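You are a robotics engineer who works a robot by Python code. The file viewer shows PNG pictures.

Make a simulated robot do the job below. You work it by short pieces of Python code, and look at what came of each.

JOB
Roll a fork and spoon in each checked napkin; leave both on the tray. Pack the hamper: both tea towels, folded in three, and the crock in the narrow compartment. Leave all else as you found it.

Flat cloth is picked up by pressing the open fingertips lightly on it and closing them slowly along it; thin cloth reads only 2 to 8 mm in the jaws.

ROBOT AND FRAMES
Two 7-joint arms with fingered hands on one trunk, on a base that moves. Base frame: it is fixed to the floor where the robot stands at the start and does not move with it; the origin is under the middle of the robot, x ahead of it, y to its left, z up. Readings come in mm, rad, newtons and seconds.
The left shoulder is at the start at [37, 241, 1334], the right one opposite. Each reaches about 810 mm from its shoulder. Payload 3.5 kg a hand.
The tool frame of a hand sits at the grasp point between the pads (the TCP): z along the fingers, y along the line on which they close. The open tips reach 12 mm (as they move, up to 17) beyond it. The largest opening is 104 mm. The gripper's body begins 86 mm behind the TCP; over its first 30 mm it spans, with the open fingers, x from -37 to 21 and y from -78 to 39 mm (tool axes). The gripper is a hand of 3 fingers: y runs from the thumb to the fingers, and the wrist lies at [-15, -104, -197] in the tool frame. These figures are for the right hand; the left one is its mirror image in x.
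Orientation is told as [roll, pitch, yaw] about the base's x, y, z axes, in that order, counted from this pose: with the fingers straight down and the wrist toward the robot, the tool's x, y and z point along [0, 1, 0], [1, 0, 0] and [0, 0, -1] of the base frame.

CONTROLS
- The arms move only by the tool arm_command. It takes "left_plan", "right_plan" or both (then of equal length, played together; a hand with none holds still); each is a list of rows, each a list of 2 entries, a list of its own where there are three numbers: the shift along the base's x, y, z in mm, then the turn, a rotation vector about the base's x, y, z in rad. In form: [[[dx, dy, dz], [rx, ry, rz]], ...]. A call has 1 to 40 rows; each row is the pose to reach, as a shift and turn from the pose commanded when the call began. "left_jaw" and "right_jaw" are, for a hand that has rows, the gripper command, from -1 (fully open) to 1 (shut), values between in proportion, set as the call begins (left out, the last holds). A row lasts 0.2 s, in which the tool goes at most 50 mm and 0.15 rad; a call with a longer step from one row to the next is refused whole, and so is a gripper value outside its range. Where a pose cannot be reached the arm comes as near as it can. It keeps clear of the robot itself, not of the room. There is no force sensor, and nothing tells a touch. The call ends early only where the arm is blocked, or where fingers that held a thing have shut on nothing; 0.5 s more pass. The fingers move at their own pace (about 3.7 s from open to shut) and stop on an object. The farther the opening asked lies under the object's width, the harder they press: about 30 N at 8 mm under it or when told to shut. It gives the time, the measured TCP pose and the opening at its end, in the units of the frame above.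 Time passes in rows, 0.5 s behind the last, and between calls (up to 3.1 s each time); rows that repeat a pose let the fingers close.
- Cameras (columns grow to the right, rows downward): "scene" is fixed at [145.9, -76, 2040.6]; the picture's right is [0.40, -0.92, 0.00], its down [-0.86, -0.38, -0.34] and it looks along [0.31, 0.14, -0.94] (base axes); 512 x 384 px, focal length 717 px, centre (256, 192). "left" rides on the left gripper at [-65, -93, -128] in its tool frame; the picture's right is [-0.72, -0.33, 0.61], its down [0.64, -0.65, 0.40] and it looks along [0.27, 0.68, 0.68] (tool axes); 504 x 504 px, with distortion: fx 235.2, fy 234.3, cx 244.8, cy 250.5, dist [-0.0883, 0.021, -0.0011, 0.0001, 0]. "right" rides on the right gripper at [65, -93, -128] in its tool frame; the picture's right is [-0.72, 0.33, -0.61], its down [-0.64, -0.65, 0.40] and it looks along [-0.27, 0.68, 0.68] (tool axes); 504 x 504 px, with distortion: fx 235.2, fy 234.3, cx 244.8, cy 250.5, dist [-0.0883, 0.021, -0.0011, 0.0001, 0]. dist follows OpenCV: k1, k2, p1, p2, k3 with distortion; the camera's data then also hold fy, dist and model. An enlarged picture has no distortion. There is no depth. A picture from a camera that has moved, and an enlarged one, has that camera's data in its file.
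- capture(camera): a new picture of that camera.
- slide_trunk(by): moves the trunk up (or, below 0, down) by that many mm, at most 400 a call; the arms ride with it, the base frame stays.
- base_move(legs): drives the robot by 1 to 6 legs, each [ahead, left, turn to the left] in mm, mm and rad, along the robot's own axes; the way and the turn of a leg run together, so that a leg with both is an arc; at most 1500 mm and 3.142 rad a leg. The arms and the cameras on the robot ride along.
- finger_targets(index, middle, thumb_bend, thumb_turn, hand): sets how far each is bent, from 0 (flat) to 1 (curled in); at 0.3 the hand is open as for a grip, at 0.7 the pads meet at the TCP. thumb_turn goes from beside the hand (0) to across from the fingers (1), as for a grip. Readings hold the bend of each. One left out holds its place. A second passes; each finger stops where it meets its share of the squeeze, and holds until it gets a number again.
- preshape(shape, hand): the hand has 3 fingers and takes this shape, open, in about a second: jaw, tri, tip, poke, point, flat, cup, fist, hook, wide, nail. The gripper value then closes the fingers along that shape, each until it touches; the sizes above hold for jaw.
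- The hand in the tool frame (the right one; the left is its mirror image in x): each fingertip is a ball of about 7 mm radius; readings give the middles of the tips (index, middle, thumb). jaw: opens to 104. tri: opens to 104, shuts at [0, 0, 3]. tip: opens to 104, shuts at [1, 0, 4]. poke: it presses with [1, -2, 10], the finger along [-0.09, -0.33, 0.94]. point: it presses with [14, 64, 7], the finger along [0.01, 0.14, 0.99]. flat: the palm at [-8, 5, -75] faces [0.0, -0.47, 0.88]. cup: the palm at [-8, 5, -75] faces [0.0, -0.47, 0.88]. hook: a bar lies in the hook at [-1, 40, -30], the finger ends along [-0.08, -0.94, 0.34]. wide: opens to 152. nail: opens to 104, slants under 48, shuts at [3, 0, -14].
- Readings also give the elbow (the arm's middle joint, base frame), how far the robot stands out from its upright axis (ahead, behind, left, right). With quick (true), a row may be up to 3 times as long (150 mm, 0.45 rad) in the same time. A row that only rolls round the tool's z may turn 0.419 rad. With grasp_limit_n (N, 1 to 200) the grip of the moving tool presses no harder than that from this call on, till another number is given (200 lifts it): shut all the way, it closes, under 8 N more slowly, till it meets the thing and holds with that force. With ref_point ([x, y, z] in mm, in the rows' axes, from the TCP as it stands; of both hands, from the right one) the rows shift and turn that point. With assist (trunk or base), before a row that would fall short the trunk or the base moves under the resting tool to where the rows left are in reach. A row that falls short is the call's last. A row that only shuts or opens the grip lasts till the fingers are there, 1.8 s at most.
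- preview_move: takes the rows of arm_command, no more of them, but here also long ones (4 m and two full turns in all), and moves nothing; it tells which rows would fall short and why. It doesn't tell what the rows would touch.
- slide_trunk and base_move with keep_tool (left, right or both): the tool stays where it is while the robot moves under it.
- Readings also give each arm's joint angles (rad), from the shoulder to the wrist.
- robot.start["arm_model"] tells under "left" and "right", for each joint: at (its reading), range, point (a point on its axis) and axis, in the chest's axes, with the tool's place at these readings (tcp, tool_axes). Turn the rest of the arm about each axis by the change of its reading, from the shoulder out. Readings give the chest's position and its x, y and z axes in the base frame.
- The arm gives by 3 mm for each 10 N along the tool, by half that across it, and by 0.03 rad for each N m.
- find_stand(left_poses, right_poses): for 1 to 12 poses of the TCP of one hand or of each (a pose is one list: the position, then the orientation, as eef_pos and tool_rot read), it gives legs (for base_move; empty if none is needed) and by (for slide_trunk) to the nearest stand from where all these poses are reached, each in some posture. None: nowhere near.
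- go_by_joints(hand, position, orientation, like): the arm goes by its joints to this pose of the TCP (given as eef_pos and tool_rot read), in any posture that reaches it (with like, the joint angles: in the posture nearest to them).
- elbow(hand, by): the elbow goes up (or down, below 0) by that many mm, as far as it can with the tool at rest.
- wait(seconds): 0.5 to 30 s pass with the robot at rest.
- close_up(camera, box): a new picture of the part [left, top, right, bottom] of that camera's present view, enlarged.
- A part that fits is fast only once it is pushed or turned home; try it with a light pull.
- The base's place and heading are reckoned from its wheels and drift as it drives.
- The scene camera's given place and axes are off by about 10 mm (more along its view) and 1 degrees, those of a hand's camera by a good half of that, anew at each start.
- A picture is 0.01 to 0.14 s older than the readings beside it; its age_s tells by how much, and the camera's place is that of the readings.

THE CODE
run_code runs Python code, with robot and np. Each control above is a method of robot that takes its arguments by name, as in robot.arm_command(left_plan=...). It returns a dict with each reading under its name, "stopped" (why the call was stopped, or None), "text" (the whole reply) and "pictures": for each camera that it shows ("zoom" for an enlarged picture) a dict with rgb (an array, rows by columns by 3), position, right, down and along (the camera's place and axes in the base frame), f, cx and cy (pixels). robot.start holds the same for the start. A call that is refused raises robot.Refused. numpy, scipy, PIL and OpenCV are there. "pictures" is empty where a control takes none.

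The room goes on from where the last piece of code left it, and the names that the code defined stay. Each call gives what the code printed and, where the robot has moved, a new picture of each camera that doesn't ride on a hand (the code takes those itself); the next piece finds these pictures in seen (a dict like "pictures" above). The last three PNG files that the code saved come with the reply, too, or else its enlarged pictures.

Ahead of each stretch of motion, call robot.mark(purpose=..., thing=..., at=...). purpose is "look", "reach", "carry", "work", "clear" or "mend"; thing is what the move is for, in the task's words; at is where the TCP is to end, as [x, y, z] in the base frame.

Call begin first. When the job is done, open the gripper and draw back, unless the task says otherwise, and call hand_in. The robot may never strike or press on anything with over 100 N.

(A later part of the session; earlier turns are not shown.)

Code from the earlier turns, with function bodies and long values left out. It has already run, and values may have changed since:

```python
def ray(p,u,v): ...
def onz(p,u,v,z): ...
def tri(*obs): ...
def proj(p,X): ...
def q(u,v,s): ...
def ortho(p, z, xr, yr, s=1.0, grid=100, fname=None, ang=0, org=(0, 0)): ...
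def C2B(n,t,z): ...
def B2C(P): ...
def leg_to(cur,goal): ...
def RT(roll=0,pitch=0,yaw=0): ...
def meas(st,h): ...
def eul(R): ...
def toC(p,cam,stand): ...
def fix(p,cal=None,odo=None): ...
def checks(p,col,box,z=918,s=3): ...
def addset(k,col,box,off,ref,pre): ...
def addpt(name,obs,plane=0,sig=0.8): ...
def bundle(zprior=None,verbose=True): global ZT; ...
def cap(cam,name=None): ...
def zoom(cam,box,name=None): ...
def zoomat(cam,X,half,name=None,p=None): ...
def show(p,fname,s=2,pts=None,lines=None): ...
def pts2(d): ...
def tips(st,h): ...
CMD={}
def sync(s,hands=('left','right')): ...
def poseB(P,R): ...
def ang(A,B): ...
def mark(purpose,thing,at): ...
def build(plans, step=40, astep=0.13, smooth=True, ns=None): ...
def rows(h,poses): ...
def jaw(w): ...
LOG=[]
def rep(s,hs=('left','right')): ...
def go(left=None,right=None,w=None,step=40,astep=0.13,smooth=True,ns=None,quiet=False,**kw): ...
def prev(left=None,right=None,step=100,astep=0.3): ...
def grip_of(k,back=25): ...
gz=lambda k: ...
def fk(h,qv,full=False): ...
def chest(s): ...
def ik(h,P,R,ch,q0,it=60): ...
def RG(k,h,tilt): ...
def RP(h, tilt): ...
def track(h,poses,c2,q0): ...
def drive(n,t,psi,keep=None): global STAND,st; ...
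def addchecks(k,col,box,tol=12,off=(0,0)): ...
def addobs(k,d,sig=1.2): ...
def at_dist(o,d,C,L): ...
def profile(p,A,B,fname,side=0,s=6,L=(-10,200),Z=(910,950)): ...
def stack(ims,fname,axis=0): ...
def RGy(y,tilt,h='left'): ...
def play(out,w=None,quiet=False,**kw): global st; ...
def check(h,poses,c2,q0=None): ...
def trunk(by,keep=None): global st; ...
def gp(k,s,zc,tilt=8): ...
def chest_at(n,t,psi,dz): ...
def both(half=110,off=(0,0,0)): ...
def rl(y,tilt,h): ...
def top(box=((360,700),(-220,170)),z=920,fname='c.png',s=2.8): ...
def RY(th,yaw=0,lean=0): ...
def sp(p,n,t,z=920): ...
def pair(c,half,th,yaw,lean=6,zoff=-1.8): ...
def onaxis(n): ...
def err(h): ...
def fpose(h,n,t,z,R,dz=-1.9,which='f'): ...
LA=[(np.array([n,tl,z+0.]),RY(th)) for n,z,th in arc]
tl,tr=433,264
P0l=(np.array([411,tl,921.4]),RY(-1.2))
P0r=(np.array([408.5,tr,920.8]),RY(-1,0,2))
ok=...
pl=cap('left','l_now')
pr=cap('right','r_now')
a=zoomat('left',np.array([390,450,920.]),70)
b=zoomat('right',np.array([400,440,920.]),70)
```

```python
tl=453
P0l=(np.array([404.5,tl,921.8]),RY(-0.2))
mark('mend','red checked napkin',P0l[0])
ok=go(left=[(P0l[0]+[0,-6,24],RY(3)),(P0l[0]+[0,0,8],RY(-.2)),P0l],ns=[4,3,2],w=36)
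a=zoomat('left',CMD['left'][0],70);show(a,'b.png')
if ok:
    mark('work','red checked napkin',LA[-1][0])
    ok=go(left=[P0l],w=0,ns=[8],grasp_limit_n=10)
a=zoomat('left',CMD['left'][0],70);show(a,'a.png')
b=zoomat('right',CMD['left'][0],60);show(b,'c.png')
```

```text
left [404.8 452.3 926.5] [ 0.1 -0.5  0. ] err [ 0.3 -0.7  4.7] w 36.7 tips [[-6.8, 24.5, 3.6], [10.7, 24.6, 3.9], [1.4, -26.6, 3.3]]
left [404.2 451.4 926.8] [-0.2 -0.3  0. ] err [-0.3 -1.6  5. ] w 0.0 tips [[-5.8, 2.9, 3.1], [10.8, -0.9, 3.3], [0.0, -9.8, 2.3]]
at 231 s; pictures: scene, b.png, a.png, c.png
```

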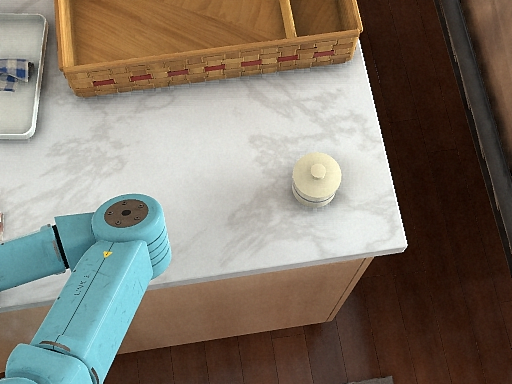

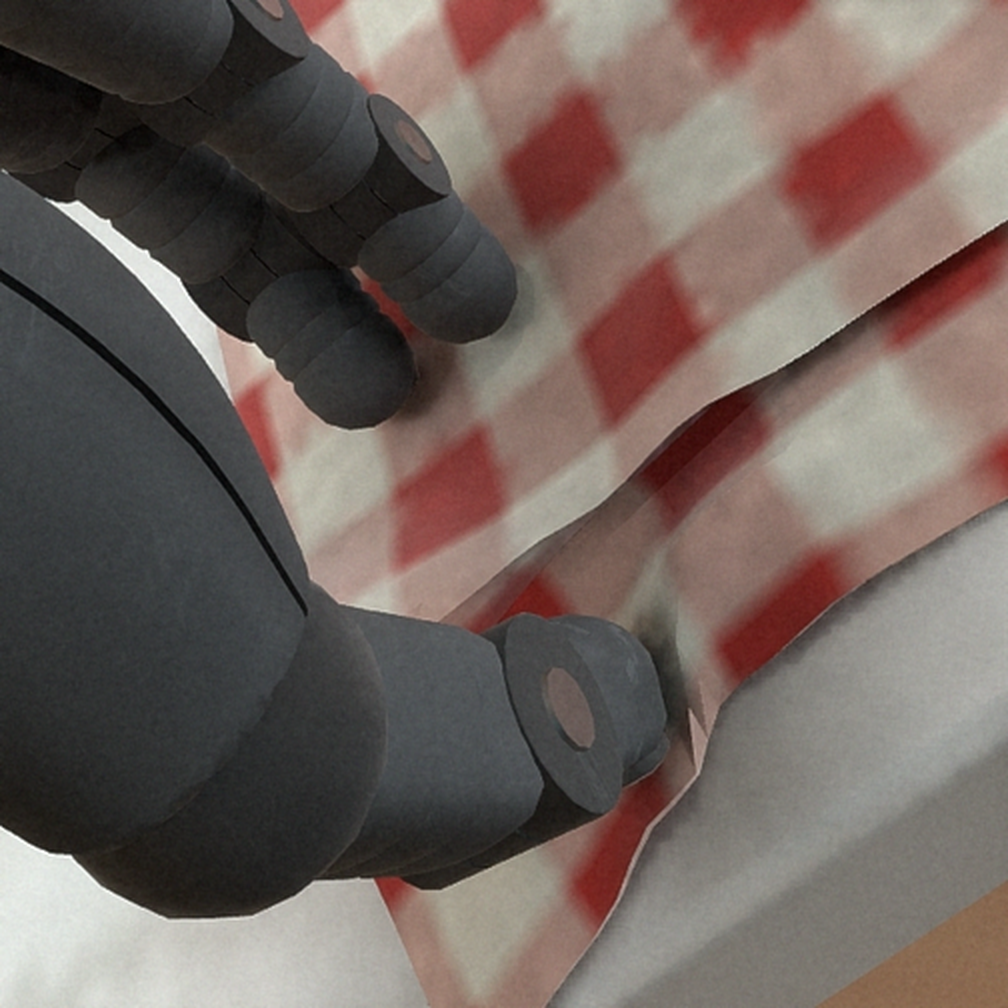

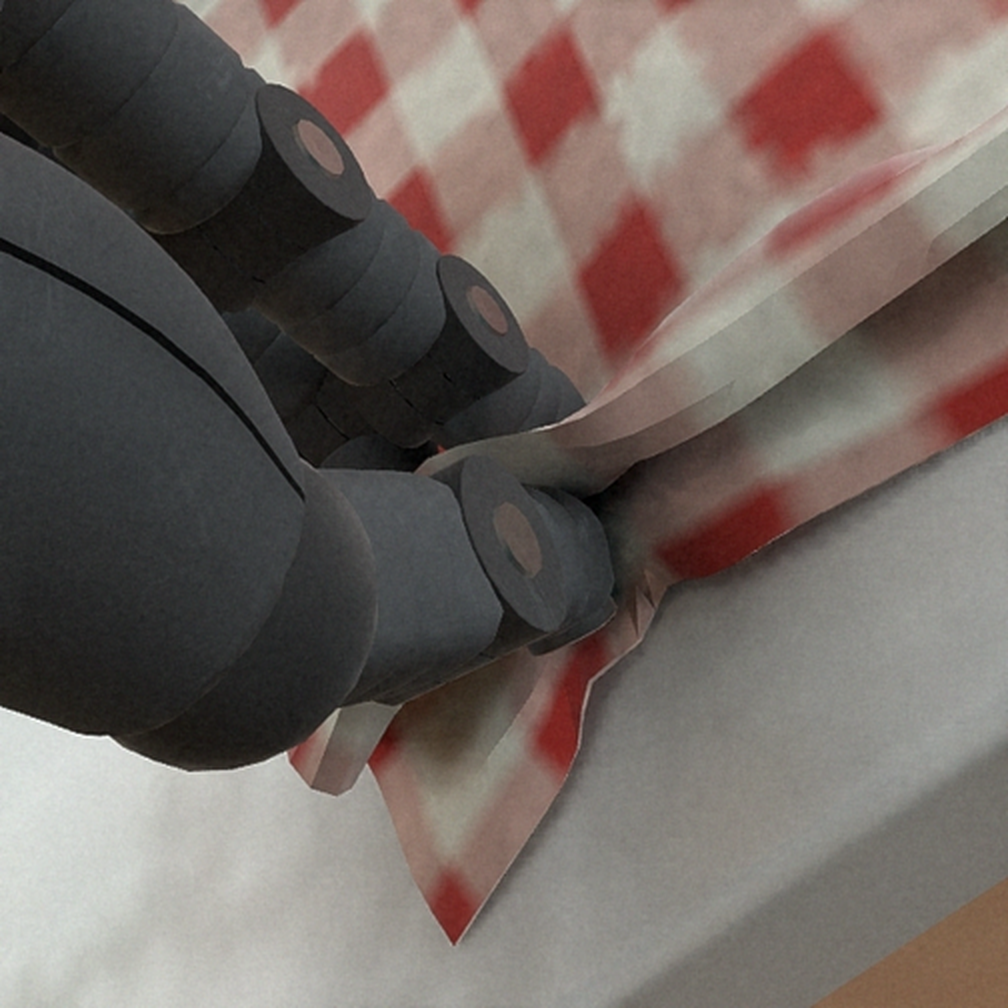

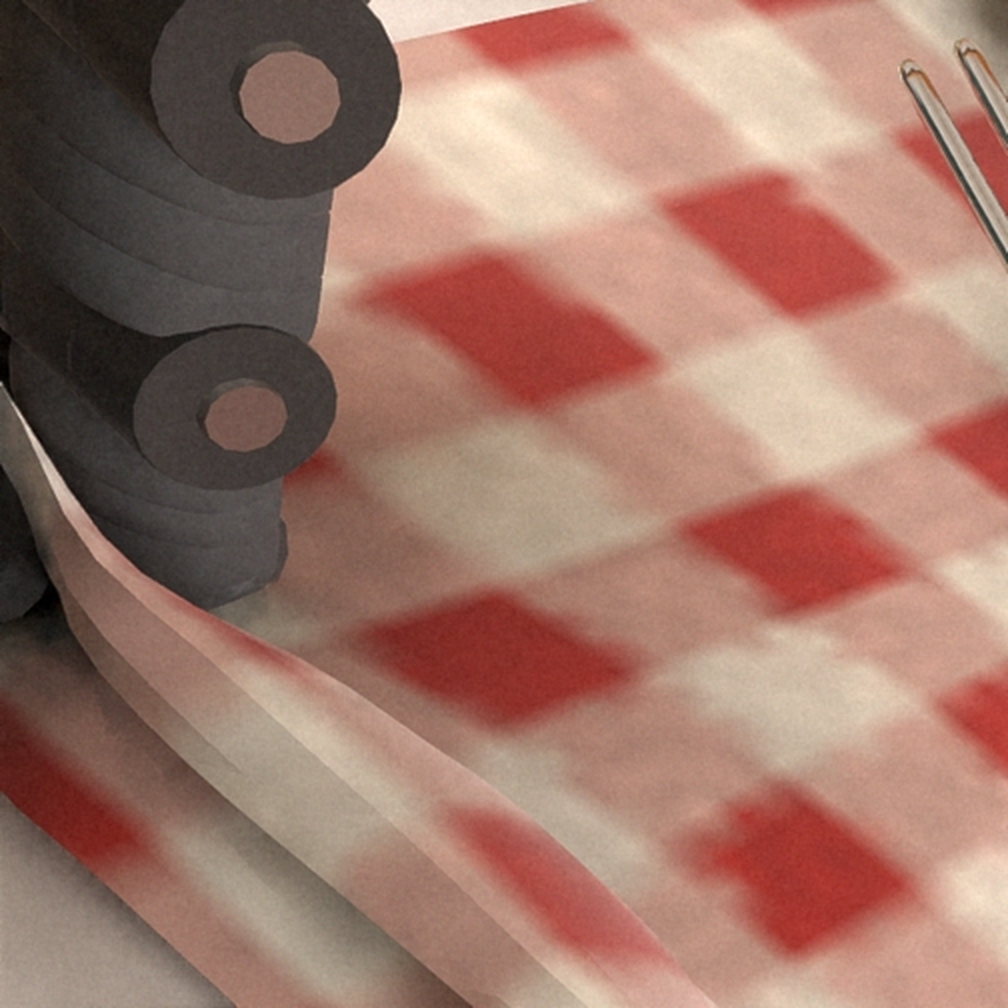

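```python
tl,tr=451,264
Lw=[(400,934,6),(390,948,15),(400,970,24),(418,987,31),(441,999,37),(466,1004,42)]
Rw=[(396,945,13),(396,949,16),(404,969,24),(420,985,31),(441,997,37),(466,1003,42)]
ok=go(left=[(np.array([n,tl,z+0.]),RY(th)) for n,z,th in Lw],right=[(np.array([n,tr,z+0.]),RY(th)) for n,z,th in Rw],step=14)
pl=cap('left','l_now'); pr=cap('right','r_now')
show(pl,'a.png');show(pr,'b.png')
stack([ortho(pl,925,(400,600),(200,510),2.2,grid=20),ortho(pr,925,(400,600),(200,510),2.2,grid=20)],'c.png',0)
```

```text
left [ 465.9  450.8 1003.7] [ 0.1 41.8 -0.1] err [-0.1 -0.2 -0.3] w 0.0 tips [[-5.8, 2.9, 3.1], [10.4, 0.8, 3.1], [0.0, -9.8, 2.3]]
right [ 466.3  264.7 1003.1] [ 0.2 42.   0.4] err [0.3 0.7 0.1] w 0.0 tips [[7.1, 0.4, 4.1], [-11.0, 1.2, 4.0], [0.7, -10.9, 4.6]]
at 234 s; pictures: scene, a.png, b.png, c.png
```

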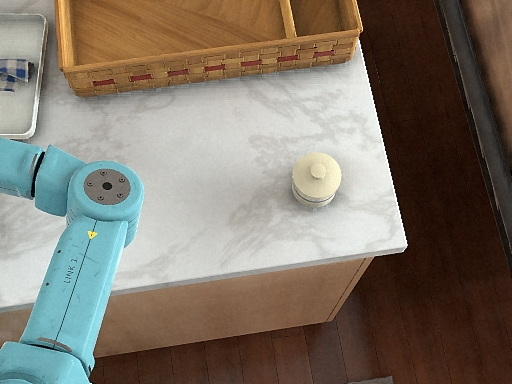

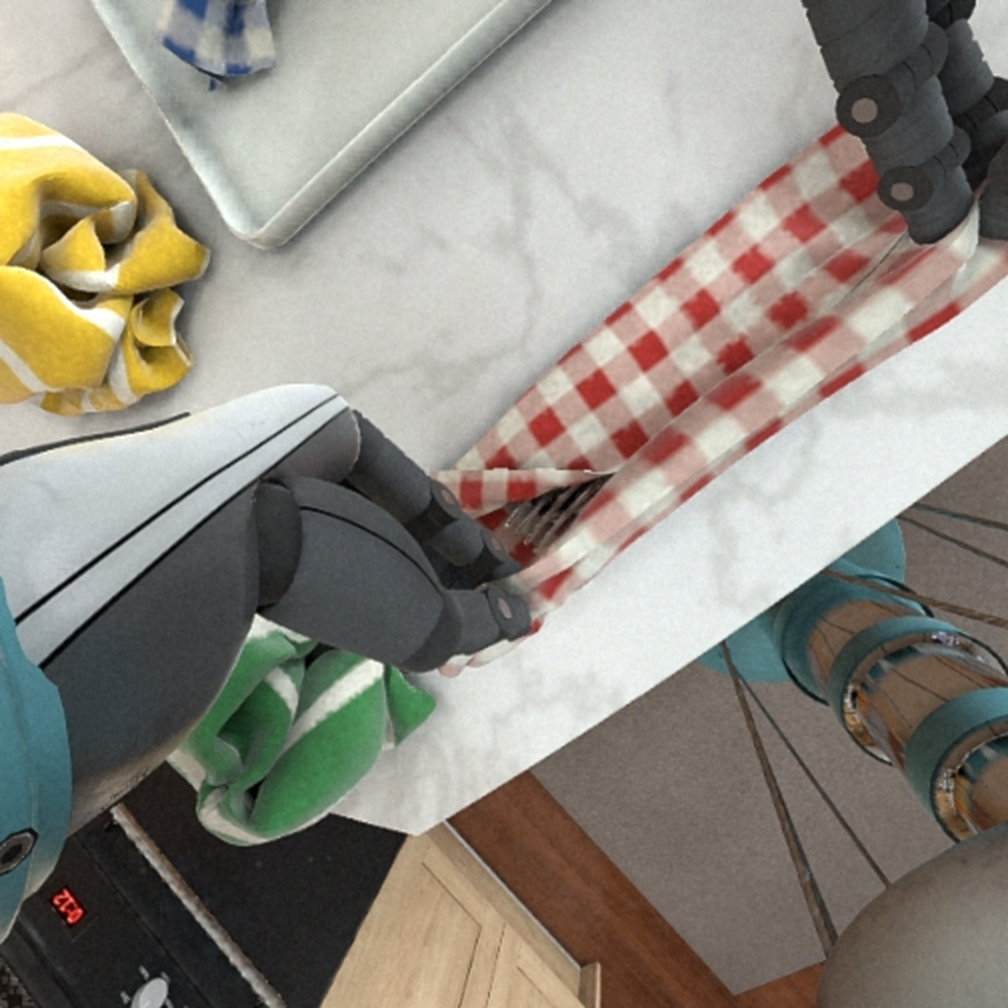

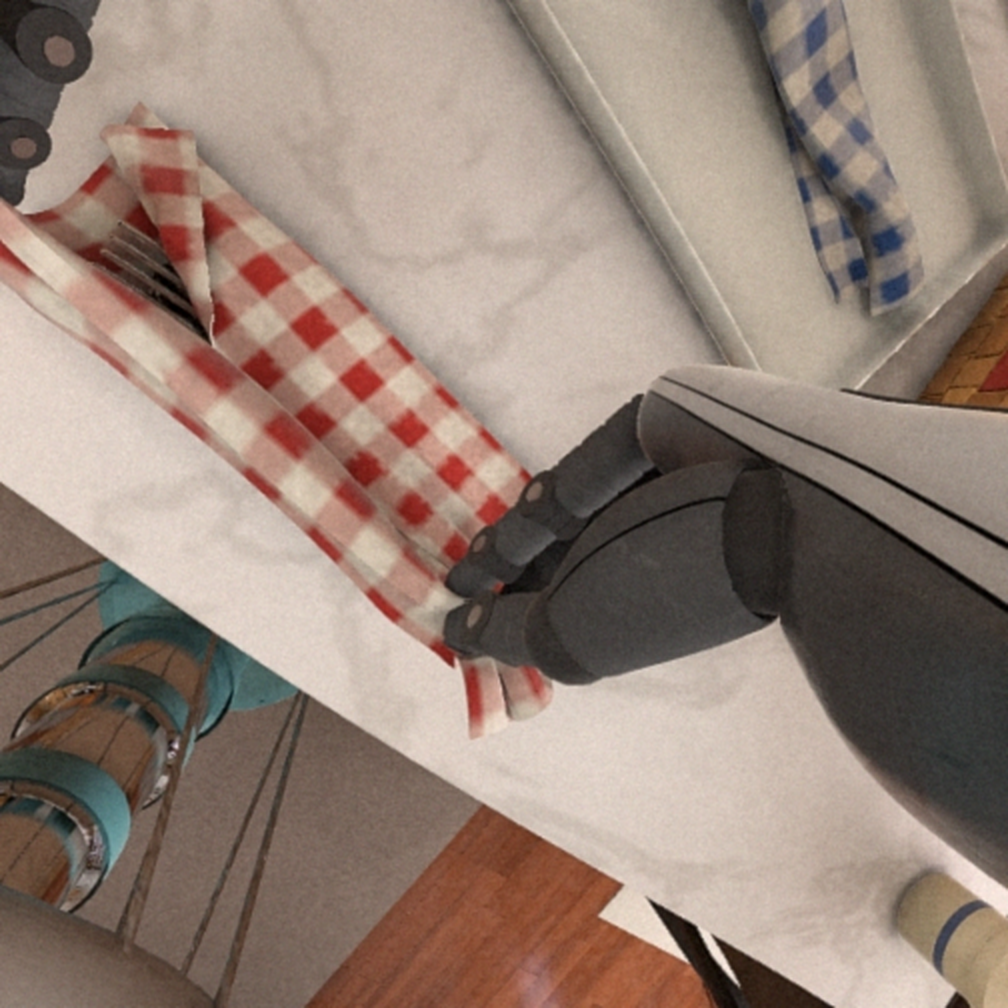

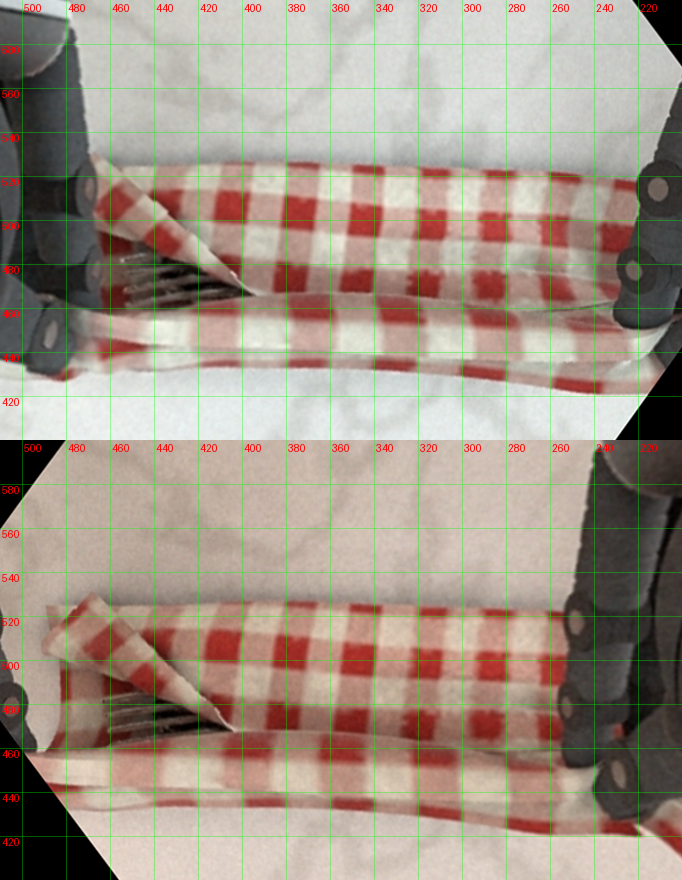

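```python
for i in range(55,71):
    s=LOG[i];print(i,s['time'],[(meas(s,h)[0].round(0).tolist(),eul(meas(s,h)[1]).round(0).tolist(),s[h+'_gripper_width']) for h in ('left','right')])
Lw=[(489,1000,46),(511,990,50),(528,975,54),(538,958,57),(540,952,58)]
Rw=[(491,999,46),(515,988,50),(533,972,54),(543,956,57),(545,950,58)]
ok=go(left=[(np.array([n,tl,z+0.]),RY(th)) for n,z,th in Lw],right=[(np.array([n,tr,z+0.]),RY(th)) for n,z,th in Rw],step=14)
pl=cap('left','l_now'); pr=cap('right','r_now')
show(pl,'a.png');show(pr,'b.png')
stack([ortho(pl,930,(420,620),(200,510),2.2,grid=20),ortho(pr,930,(420,620),(200,510),2.2,grid=20)],'c.png',0)
```

```text
55 140.9 [([372.0, 68.0, 953.0], [-0.0, 30.0, 0.0], 0.0), ([397.0, -127.0, 953.0], [-0.0, 30.0, -0.0], 0.0)]
56 144.8 [([553.0, 69.0, 952.0], [-0.0, 60.0, -0.0], 0.0), ([562.0, -127.0, 950.0], [-0.0, 60.0, -0.0], 0.0)]
57 148.0 [([562.0, 63.0, 997.0], [-0.0, 10.0, -0.0], 24.3), ([572.0, -119.0, 995.0], [0.0, 10.0, 0.0], 25.1)]
58 151.0 [([563.0, 63.0, 997.0], [-0.0, 10.0, -0.0], 24.3), ([612.0, -100.0, 929.0], [0.0, -4.0, -0.0], 25.1)]
59 153.0 [([490.0, 50.0, 985.0], [-6.0, 0.0, -0.0], 66.7), ([492.0, -105.0, 975.0], [6.0, 0.0, -0.0], 66.7)]
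60 154.3 [([489.0, 50.0, 931.0], [-6.0, 0.0, -0.0], 66.7), ([491.0, -100.0, 929.0], [6.0, 0.0, -0.0], 66.7)]
61 159.4 [([489.0, 50.0, 931.0], [-6.0, 0.0, 0.0], 2.2), ([491.0, -100.0, 930.0], [6.0, 0.0, 0.0], 0.0)]
62 161.0 [([504.0, 51.0, 1006.0], [-6.0, 0.0, -0.0], 2.2), ([506.0, -100.0, 1005.0], [6.0, 0.0, 0.0], 0.0)]
63 162.4 [([529.0, 50.0, 1026.0], [-6.0, 0.0, -0.0], 1.6), ([531.0, -101.0, 1024.0], [6.0, 0.0, 0.0], 0.0)]
64 169.5 [([819.0, 349.0, 937.0], [-6.0, -15.0, -9.0], 1.4), ([797.0, 200.0, 937.0], [6.0, -15.0, -9.0], 0.0)]
65 173.1 [([786.0, 354.0, 1010.0], [-6.0, -5.0, -9.0], 55.6), ([763.0, 206.0, 1008.0], [6.0, -5.0, -9.0], 56.7)]
66 177.6 [([799.0, 372.0, 991.0], [0.0, -15.0, -9.0], 90.5), ([779.0, 178.0, 991.0], [-0.0, -15.0, -9.0], 89.6)]
67 181.3 [([449.0, 444.0, 977.0], [0.0, 18.0, 0.0], 28.6), ([449.0, 262.0, 975.0], [0.0, 18.0, 0.0], 29.4)]
68 182.8 [([415.0, 444.0, 934.0], [0.0, 20.0, 0.0], 28.6), ([415.0, 262.0, 932.0], [0.0, 20.0, -0.0], 29.4)]
69 184.3 [([372.0, 445.0, 934.0], [0.0, 20.0, 0.0], 29.2), ([374.0, 262.0, 932.0], [1.0, 20.0, 0.0], 29.7)]
70 186.7 [([590.0, 450.0, 977.0], [0.0, -0.0, -0.0], 29.2), ([590.0, 257.0, 975.0], [0.0, 0.0, 0.0], 28.1)]
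left [539.1 450.6 952.3] [ 0.1 57.7 -0.1] err [-0.9 -0.4  0.3] w 0.0 tips [[-5.8, 2.9, 3.1], [10.4, 0.8, 3.1], [0.0, -9.8, 2.3]]
right [545.2 264.2 950.1] [ 0.1 57.9  0.2] err [0.2 0.2 0.1] w 0.0 tips [[7.1, 0.4, 4.1], [-10.9, -0.3, 4.1], [0.7, -10.9, 4.6]]
at 236 s; pictures: scene, a.png, b.png, c.png
```

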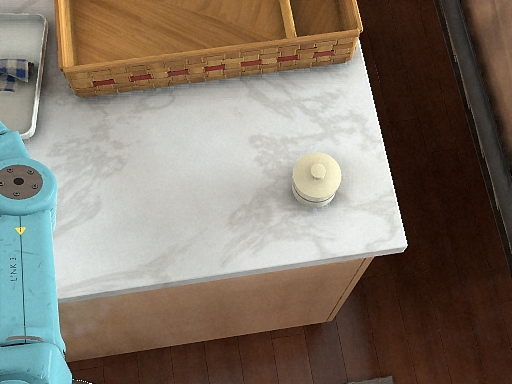

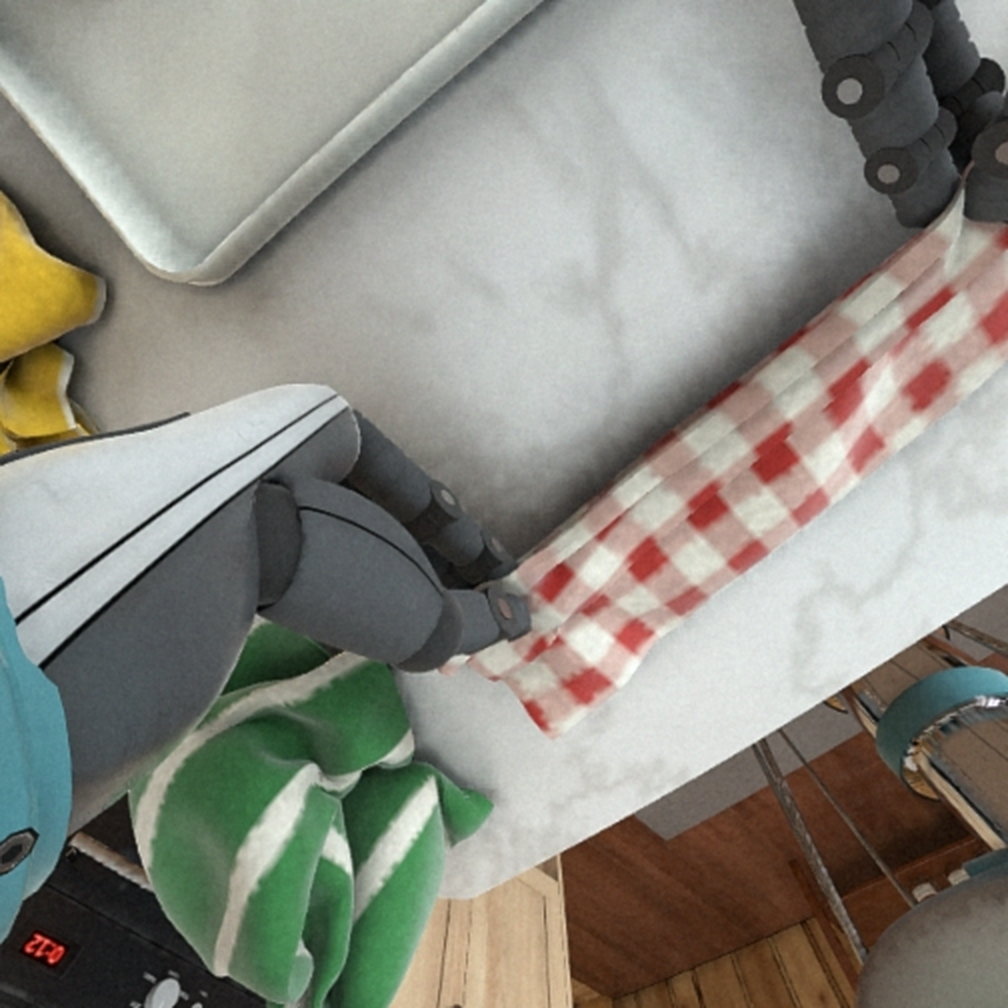

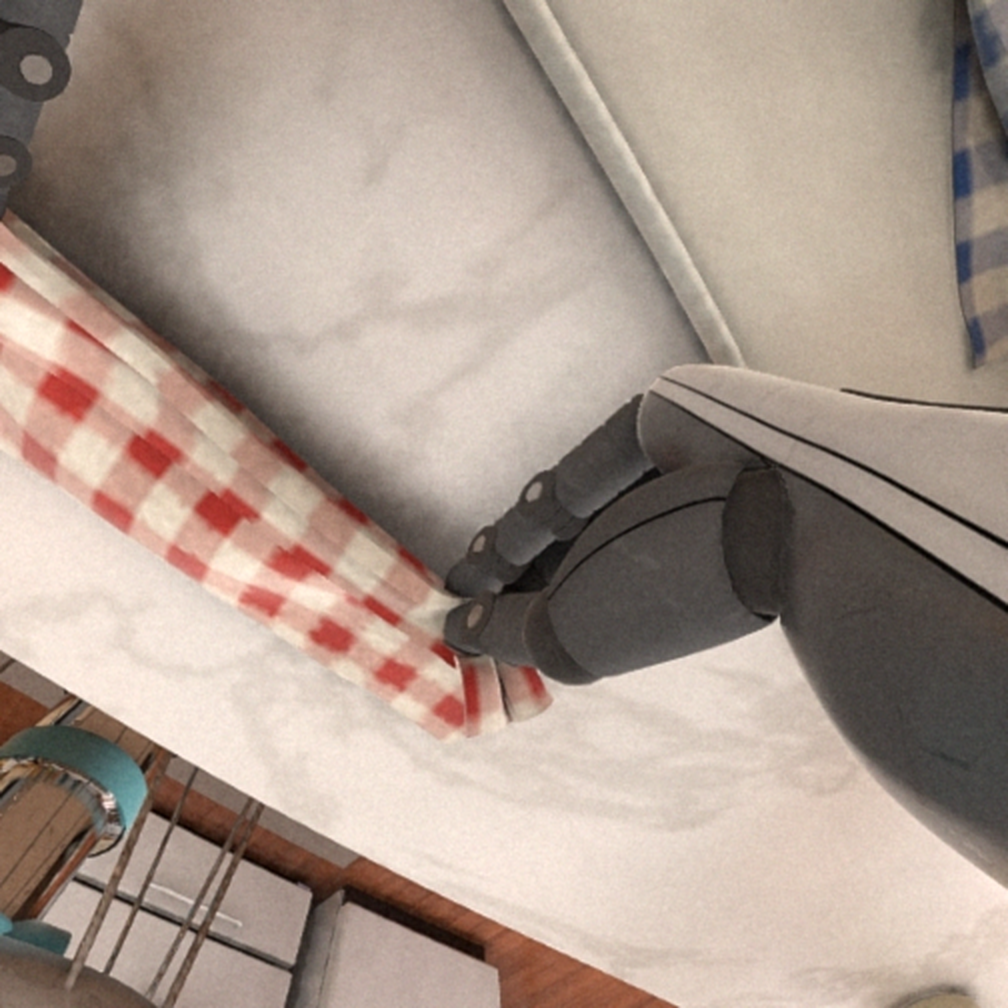

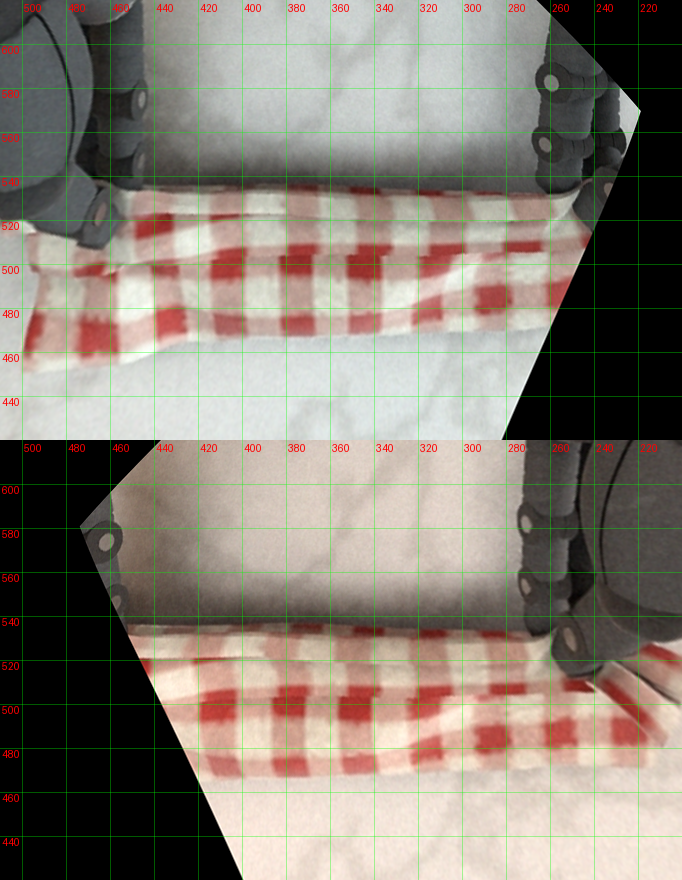

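```python
Lw=[(542,953,57),(556,954,48),(567,964,34),(562,984,17),(540,988,0)]
Rw=[(547,951,57),(560,952,48),(570,962,34),(564,982,17),(540,986,0)]
mark('clear','red checked napkin',[540,tl,988])
ok=go(left=[(np.array([n,tl,z+0.]),RY(th)) for n,z,th in Lw],right=[(np.array([n,tr,z+0.]),RY(th)) for n,z,th in Rw],step=14,ns=[4,0,0,0,0],w=26)
pl=cap('left','l_now'); pr=cap('right','r_now')
a=zoomat('left',np.array([520,380,925.]),130); b=zoomat('right',np.array([520,340,925.]),130)
show(a,'a.png');show(b,'b.png')
stack([ortho(pl,930,(420,620),(200,510),2.2,grid=20),ortho(pr,930,(420,620),(200,510),2.2,grid=20)],'c.png',0)
```

```text
left [539.1 451.  988.2] [-0.1  0.  -0.1] err [-0.9  0.   0.2] w 26.2 tips [[-5.6, 20.0, 3.5], [11.3, 19.8, 3.8], [-0.1, -21.2, 3.5]]
right [539.7 264.5 986.1] [0.1 0.1 0.1] err [-0.3  0.5  0.1] w 27.5 tips [[5.7, 19.8, 4.1], [-10.7, 20.1, 4.1], [0.3, -20.6, 3.0]]
at 240 s; pictures: scene, a.png, b.png, c.png
```

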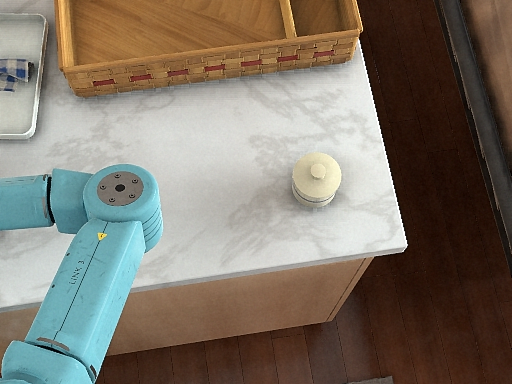

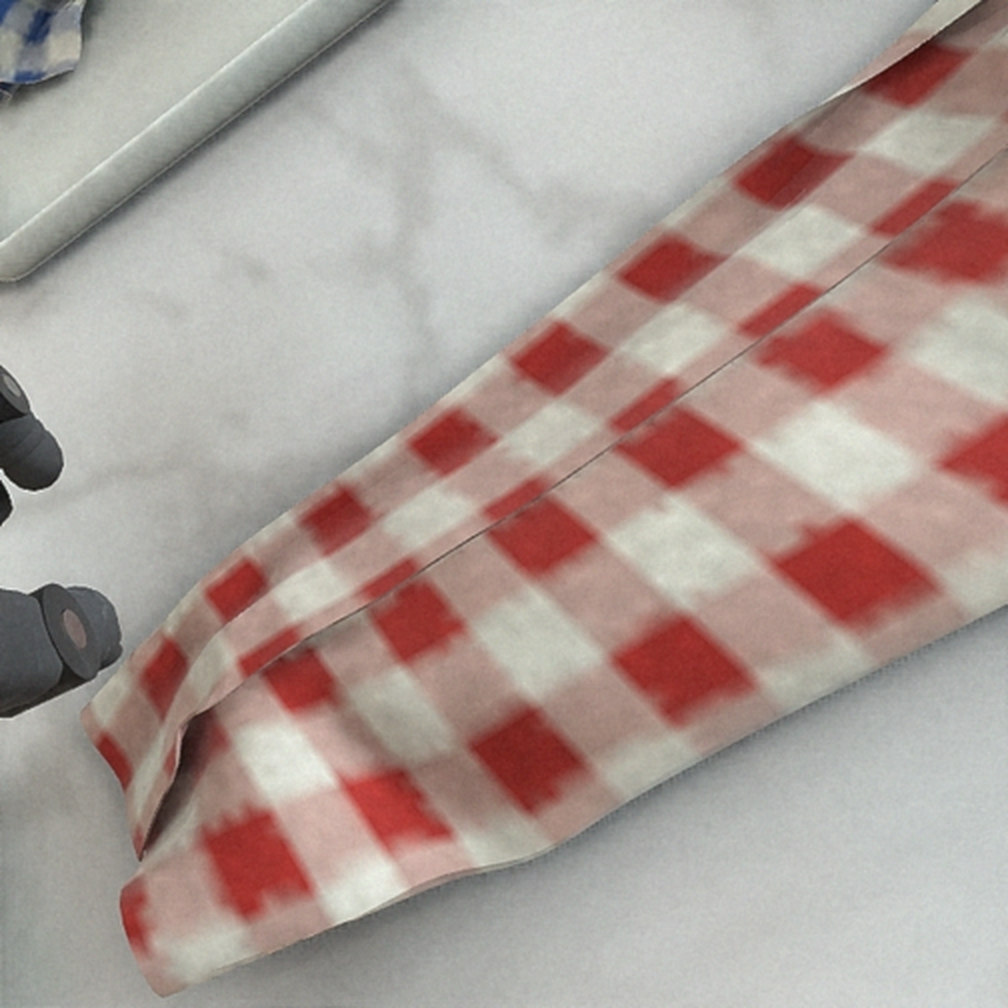

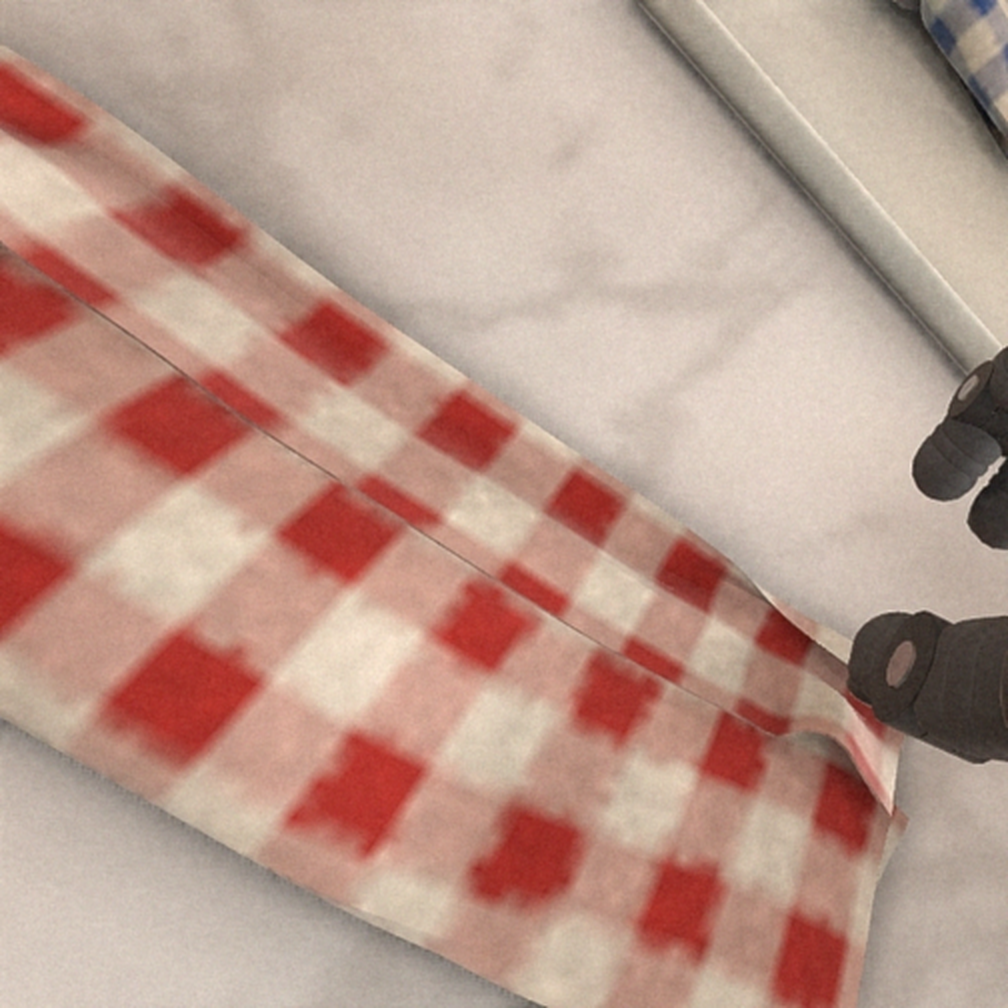

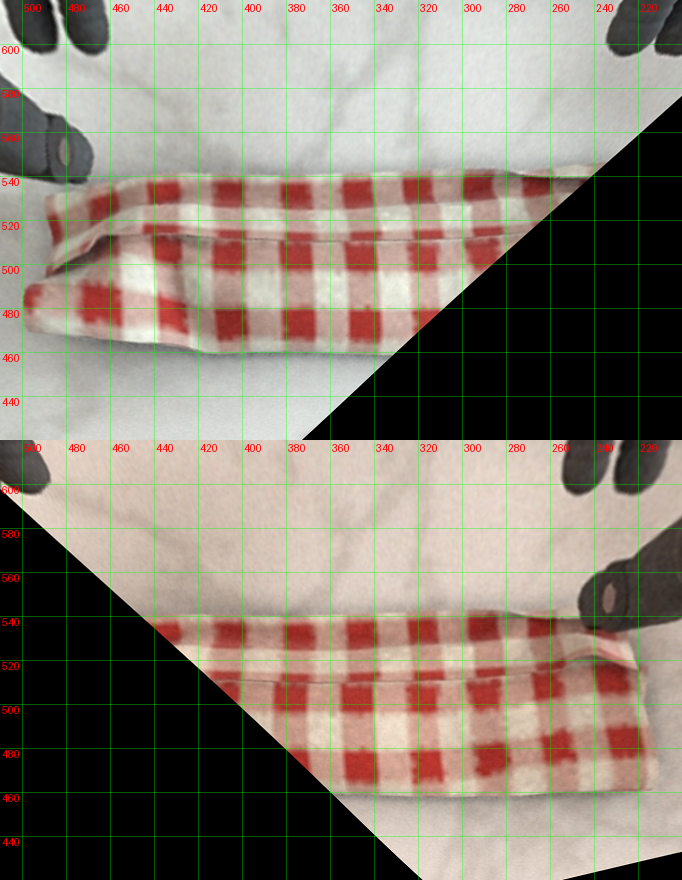

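```python
def match(a,b,L,Rr,zr=(912,960),s=2,emax=1.0):
    for i,l in enumerate(L):
        for j,r in enumerate(Rr):
            X,e=tri((a,*q(*l,s)),(b,*q(*r,s)))
            if zr[0]<X[2]<zr[1] and e[0]<emax: print(i,j,X.round(1),e)
print('row2');match(a,b,[(965,240),(820,350),(680,445),(540,535),(415,620),(300,678)],[(25,310),(185,420),(340,530),(490,625),(615,695),(735,755)])
print('hem');match(a,b,[(918,205),(782,312),(648,405),(515,502),(388,585),(270,655)],[(70,278),(240,398),(398,502),(533,590),(652,660),(760,715)])
print('hemfar');match(a,b,[(790,175),(668,265),(558,355),(452,440),(335,517),(238,588)],[(25,105),(182,228),(335,343),(467,430),(587,505),(692,570)])
print('row1');match(a,b,[(855,570),(685,668),(535,758),(395,808),(255,865)],[(10,575),(180,695),(357,795),(528,858),(680,915)])
```

```text
row2
0 4 [505.  289.8 930.3] [0.1, 0.1]
1 3 [503.7 317.2 928.7] [0.1, 0.1]
2 2 [500.8 347.1 937.8] [0.0, 0.0]
3 1 [501.7 376.  937.6] [0.3, 0.3]
4 0 [504.3 405.9 929.8] [0.6, 0.6]
hem
0 4 [515.2 286.9 928.4] [0.1, 0.1]
1 3 [513.3 315.1 928.7] [0.0, 0.0]
2 2 [511.2 344.3 933.9] [0.1, 0.1]
3 1 [510.7 374.8 934. ] [0.1, 0.1]
4 0 [511.7 405.5 933.3] [0.1, 0.1]
hemfar
0 5 [537.9 289.5 923.1] [0.7, 0.7]
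1 4 [536.6 317.4 923.7] [0.2, 0.2]
2 3 [533.7 346.1 925.9] [0.3, 0.3]
3 2 [531.8 374.8 927.1] [0.2, 0.2]
4 1 [532.1 406.  929.4] [0.5, 0.5]
5 0 [531.9 434.8 931.5] [0.2, 0.2]
row1
0 1 [470.5 345.3 938.6] [0.2, 0.2]
1 0 [472.6 373.8 932.8] [0.8, 0.8]
at 240 s; pictures: none, as the robot has not moved
```

```python
Lp=[(503,952),(506,934),(516,932),(534,929),(550,926),(568,925.2),(588,925.2),(596,945)]
Rp=[(503,948),(507,930),(518,929),(535,927.5),(550,926),(568,925.2),(588,925.2),(594,945)]
LW=[fpose('left',n,425,z,RY(-12),-0.7,'t') for n,z in Lp];RW=[fpose('right',n,268,z,RY(-12),-1.6,'t') for n,z in Rp]
LW.append((np.array([560,430,990.]),RY(-4,0,-4)));RW.append((np.array([560,272,988.]),RY(-4,0,4)))
r=prev(left=LW,right=RW)
if 'every row' in r['text']:
    mark('work','red checked napkin',LW[-2][0])
    ok=go(left=LW,right=RW,step=[25,10,10,10,10,10,10,20,30])
pl=cap('left','l_now'); pr=cap('right','r_now')
a=zoomat('left',np.array([520,380,925.]),140); b=zoomat('right',np.array([520,340,925.]),140)
show(a,'a.png');show(b,'b.png')
stack([ortho(pl,925,(420,620),(200,510),2.2,grid=20),ortho(pr,925,(420,620),(200,510),2.2,grid=20)],'c.png',0)
```

```text
9 rows: every row is in reach
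left fingertips at the last pose, as now bent (base frame): [[256.0, 671.0, 988.0], [247.0, 685.0, 987.0], [218.0, 654.0, 985.0]]
right fingertips at the last pose, as now bent (base frame): [[335.0, 549.0, 986.0], [344.0, 535.0, 985.0], [304.0, 522.0, 984.0]]
left [558.7 429.8 990.2] [-3.9 -4.3  0. ] err [-1.3 -0.2  0.2] w 26.5 tips [[-5.6, 20.0, 3.5], [11.3, 19.8, 3.8], [-0.1, -21.2, 3.5]]
right [559.6 271.9 988.3] [ 3.9 -4.   0.3] err [-0.4 -0.1  0.3] w 27.5 tips [[5.7, 19.8, 4.1], [-10.7, 20.1, 4.1], [0.3, -20.6, 3.0]]
at 244 s; pictures: scene, a.png, b.png, c.png
```

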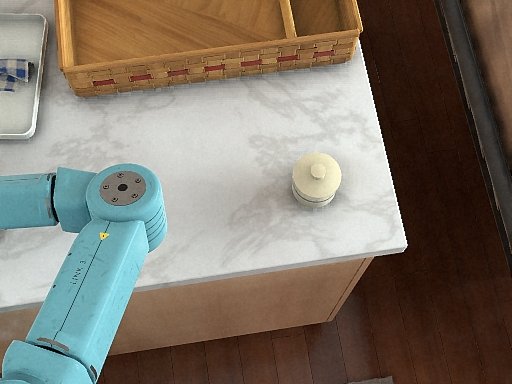

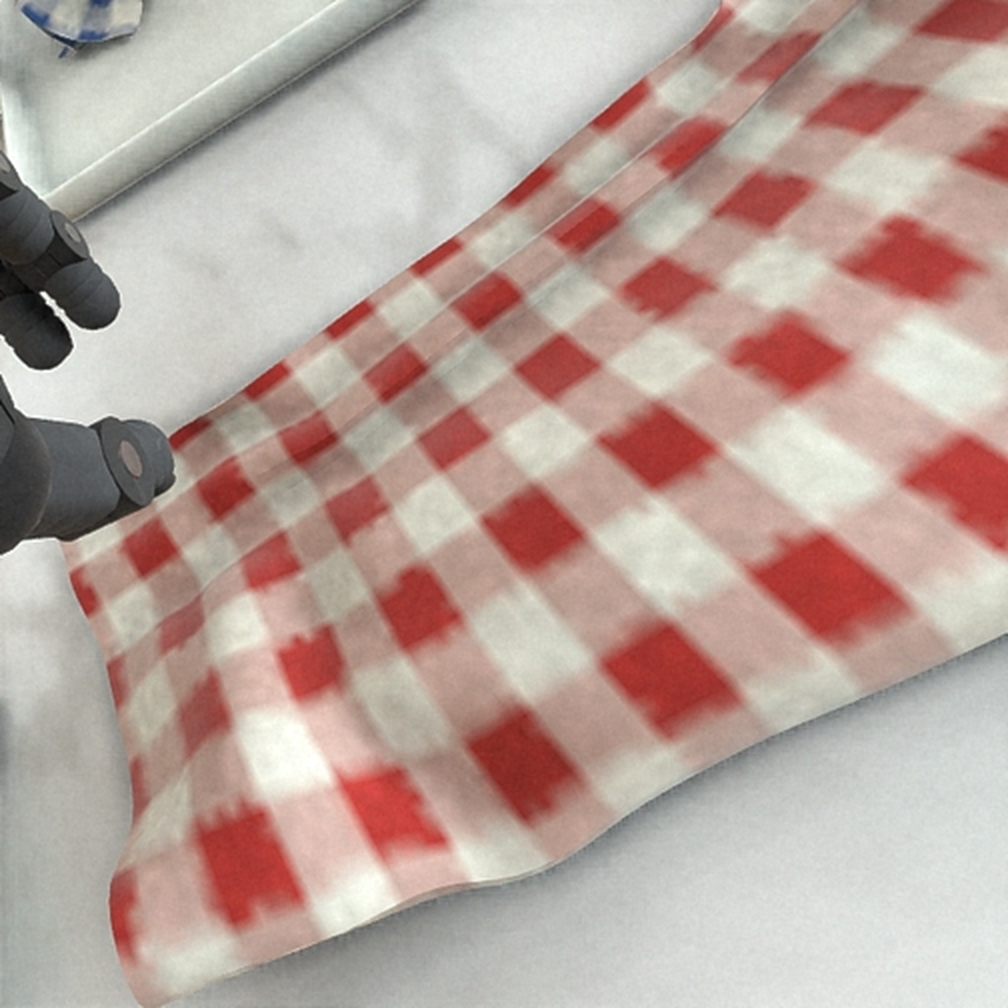

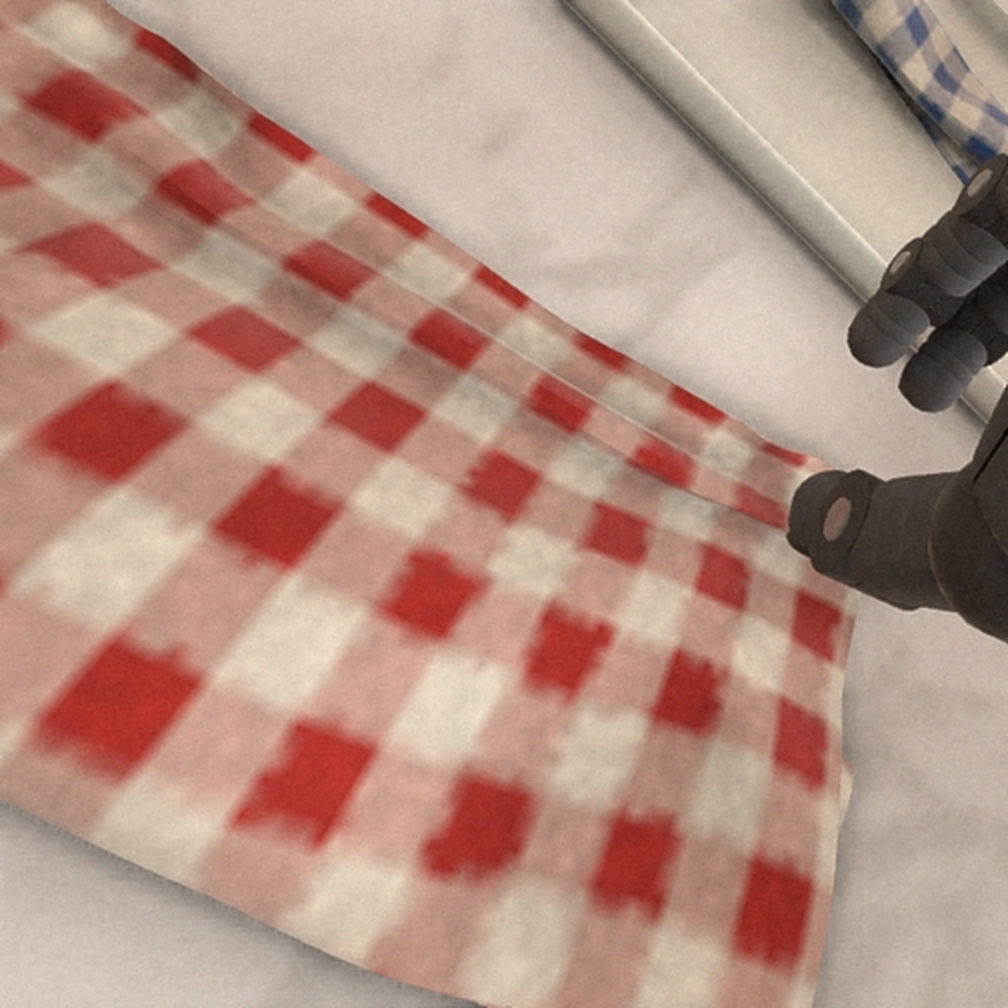

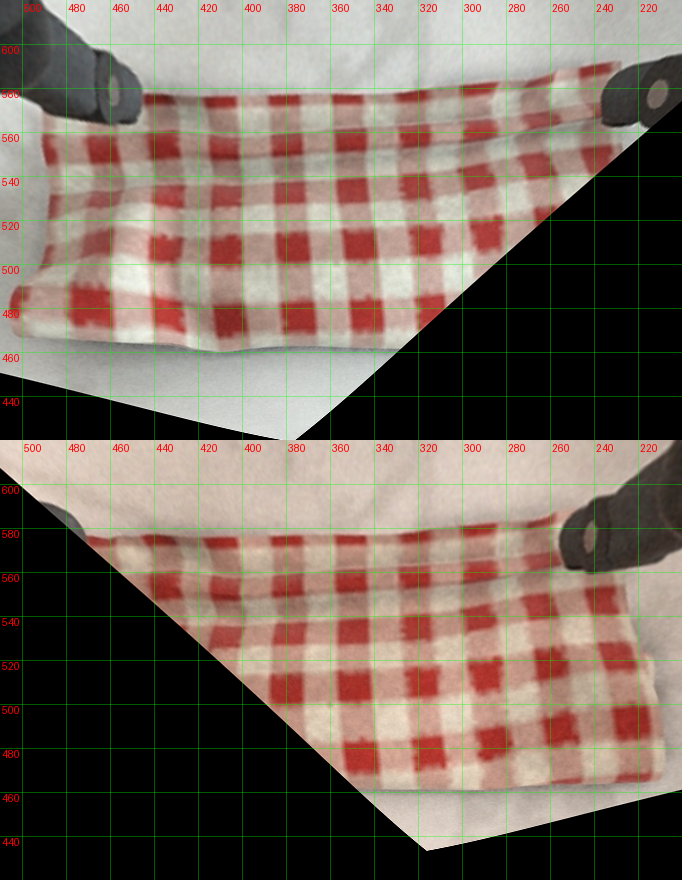

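```python
GL=(np.array([492.,420,930.6]),RY(0,0,-6));GR=(np.array([490.,270,928.6]),RY(0,0,6))
mark('reach','red napkin roll',GL[0])
ok=go(left=[(GL[0]+[15,3,50],RY(-1,0,-6)),(GL[0]+[0,0,28],GL[1]),GL],right=[(GR[0]+[15,0,50],RY(-1,0,6)),(GR[0]+[0,0,28],GR[1]),GR],ns=[5,3,3],w={'left':72,'right':67})
pl=cap('left','l_now'); pr=cap('right','r_now')
both(120)
```

```text
left [491.2 419.9 930.5] [-6.  -0.3  0.1] err [-0.8 -0.1 -0.1] w 71.0 tips [[-6.3, 42.8, 3.2], [11.1, 43.2, 3.6], [0.1, -43.6, 2.6]]
right [489.9 270.4 928.8] [6.2 0.  0.1] err [-0.1  0.4  0.2] w 64.8 tips [[6.6, 39.7, 3.3], [-12.0, 39.9, 3.2], [0.2, -41.9, 2.6]]
at 247 s; pictures: scene, a.png, b.png
```

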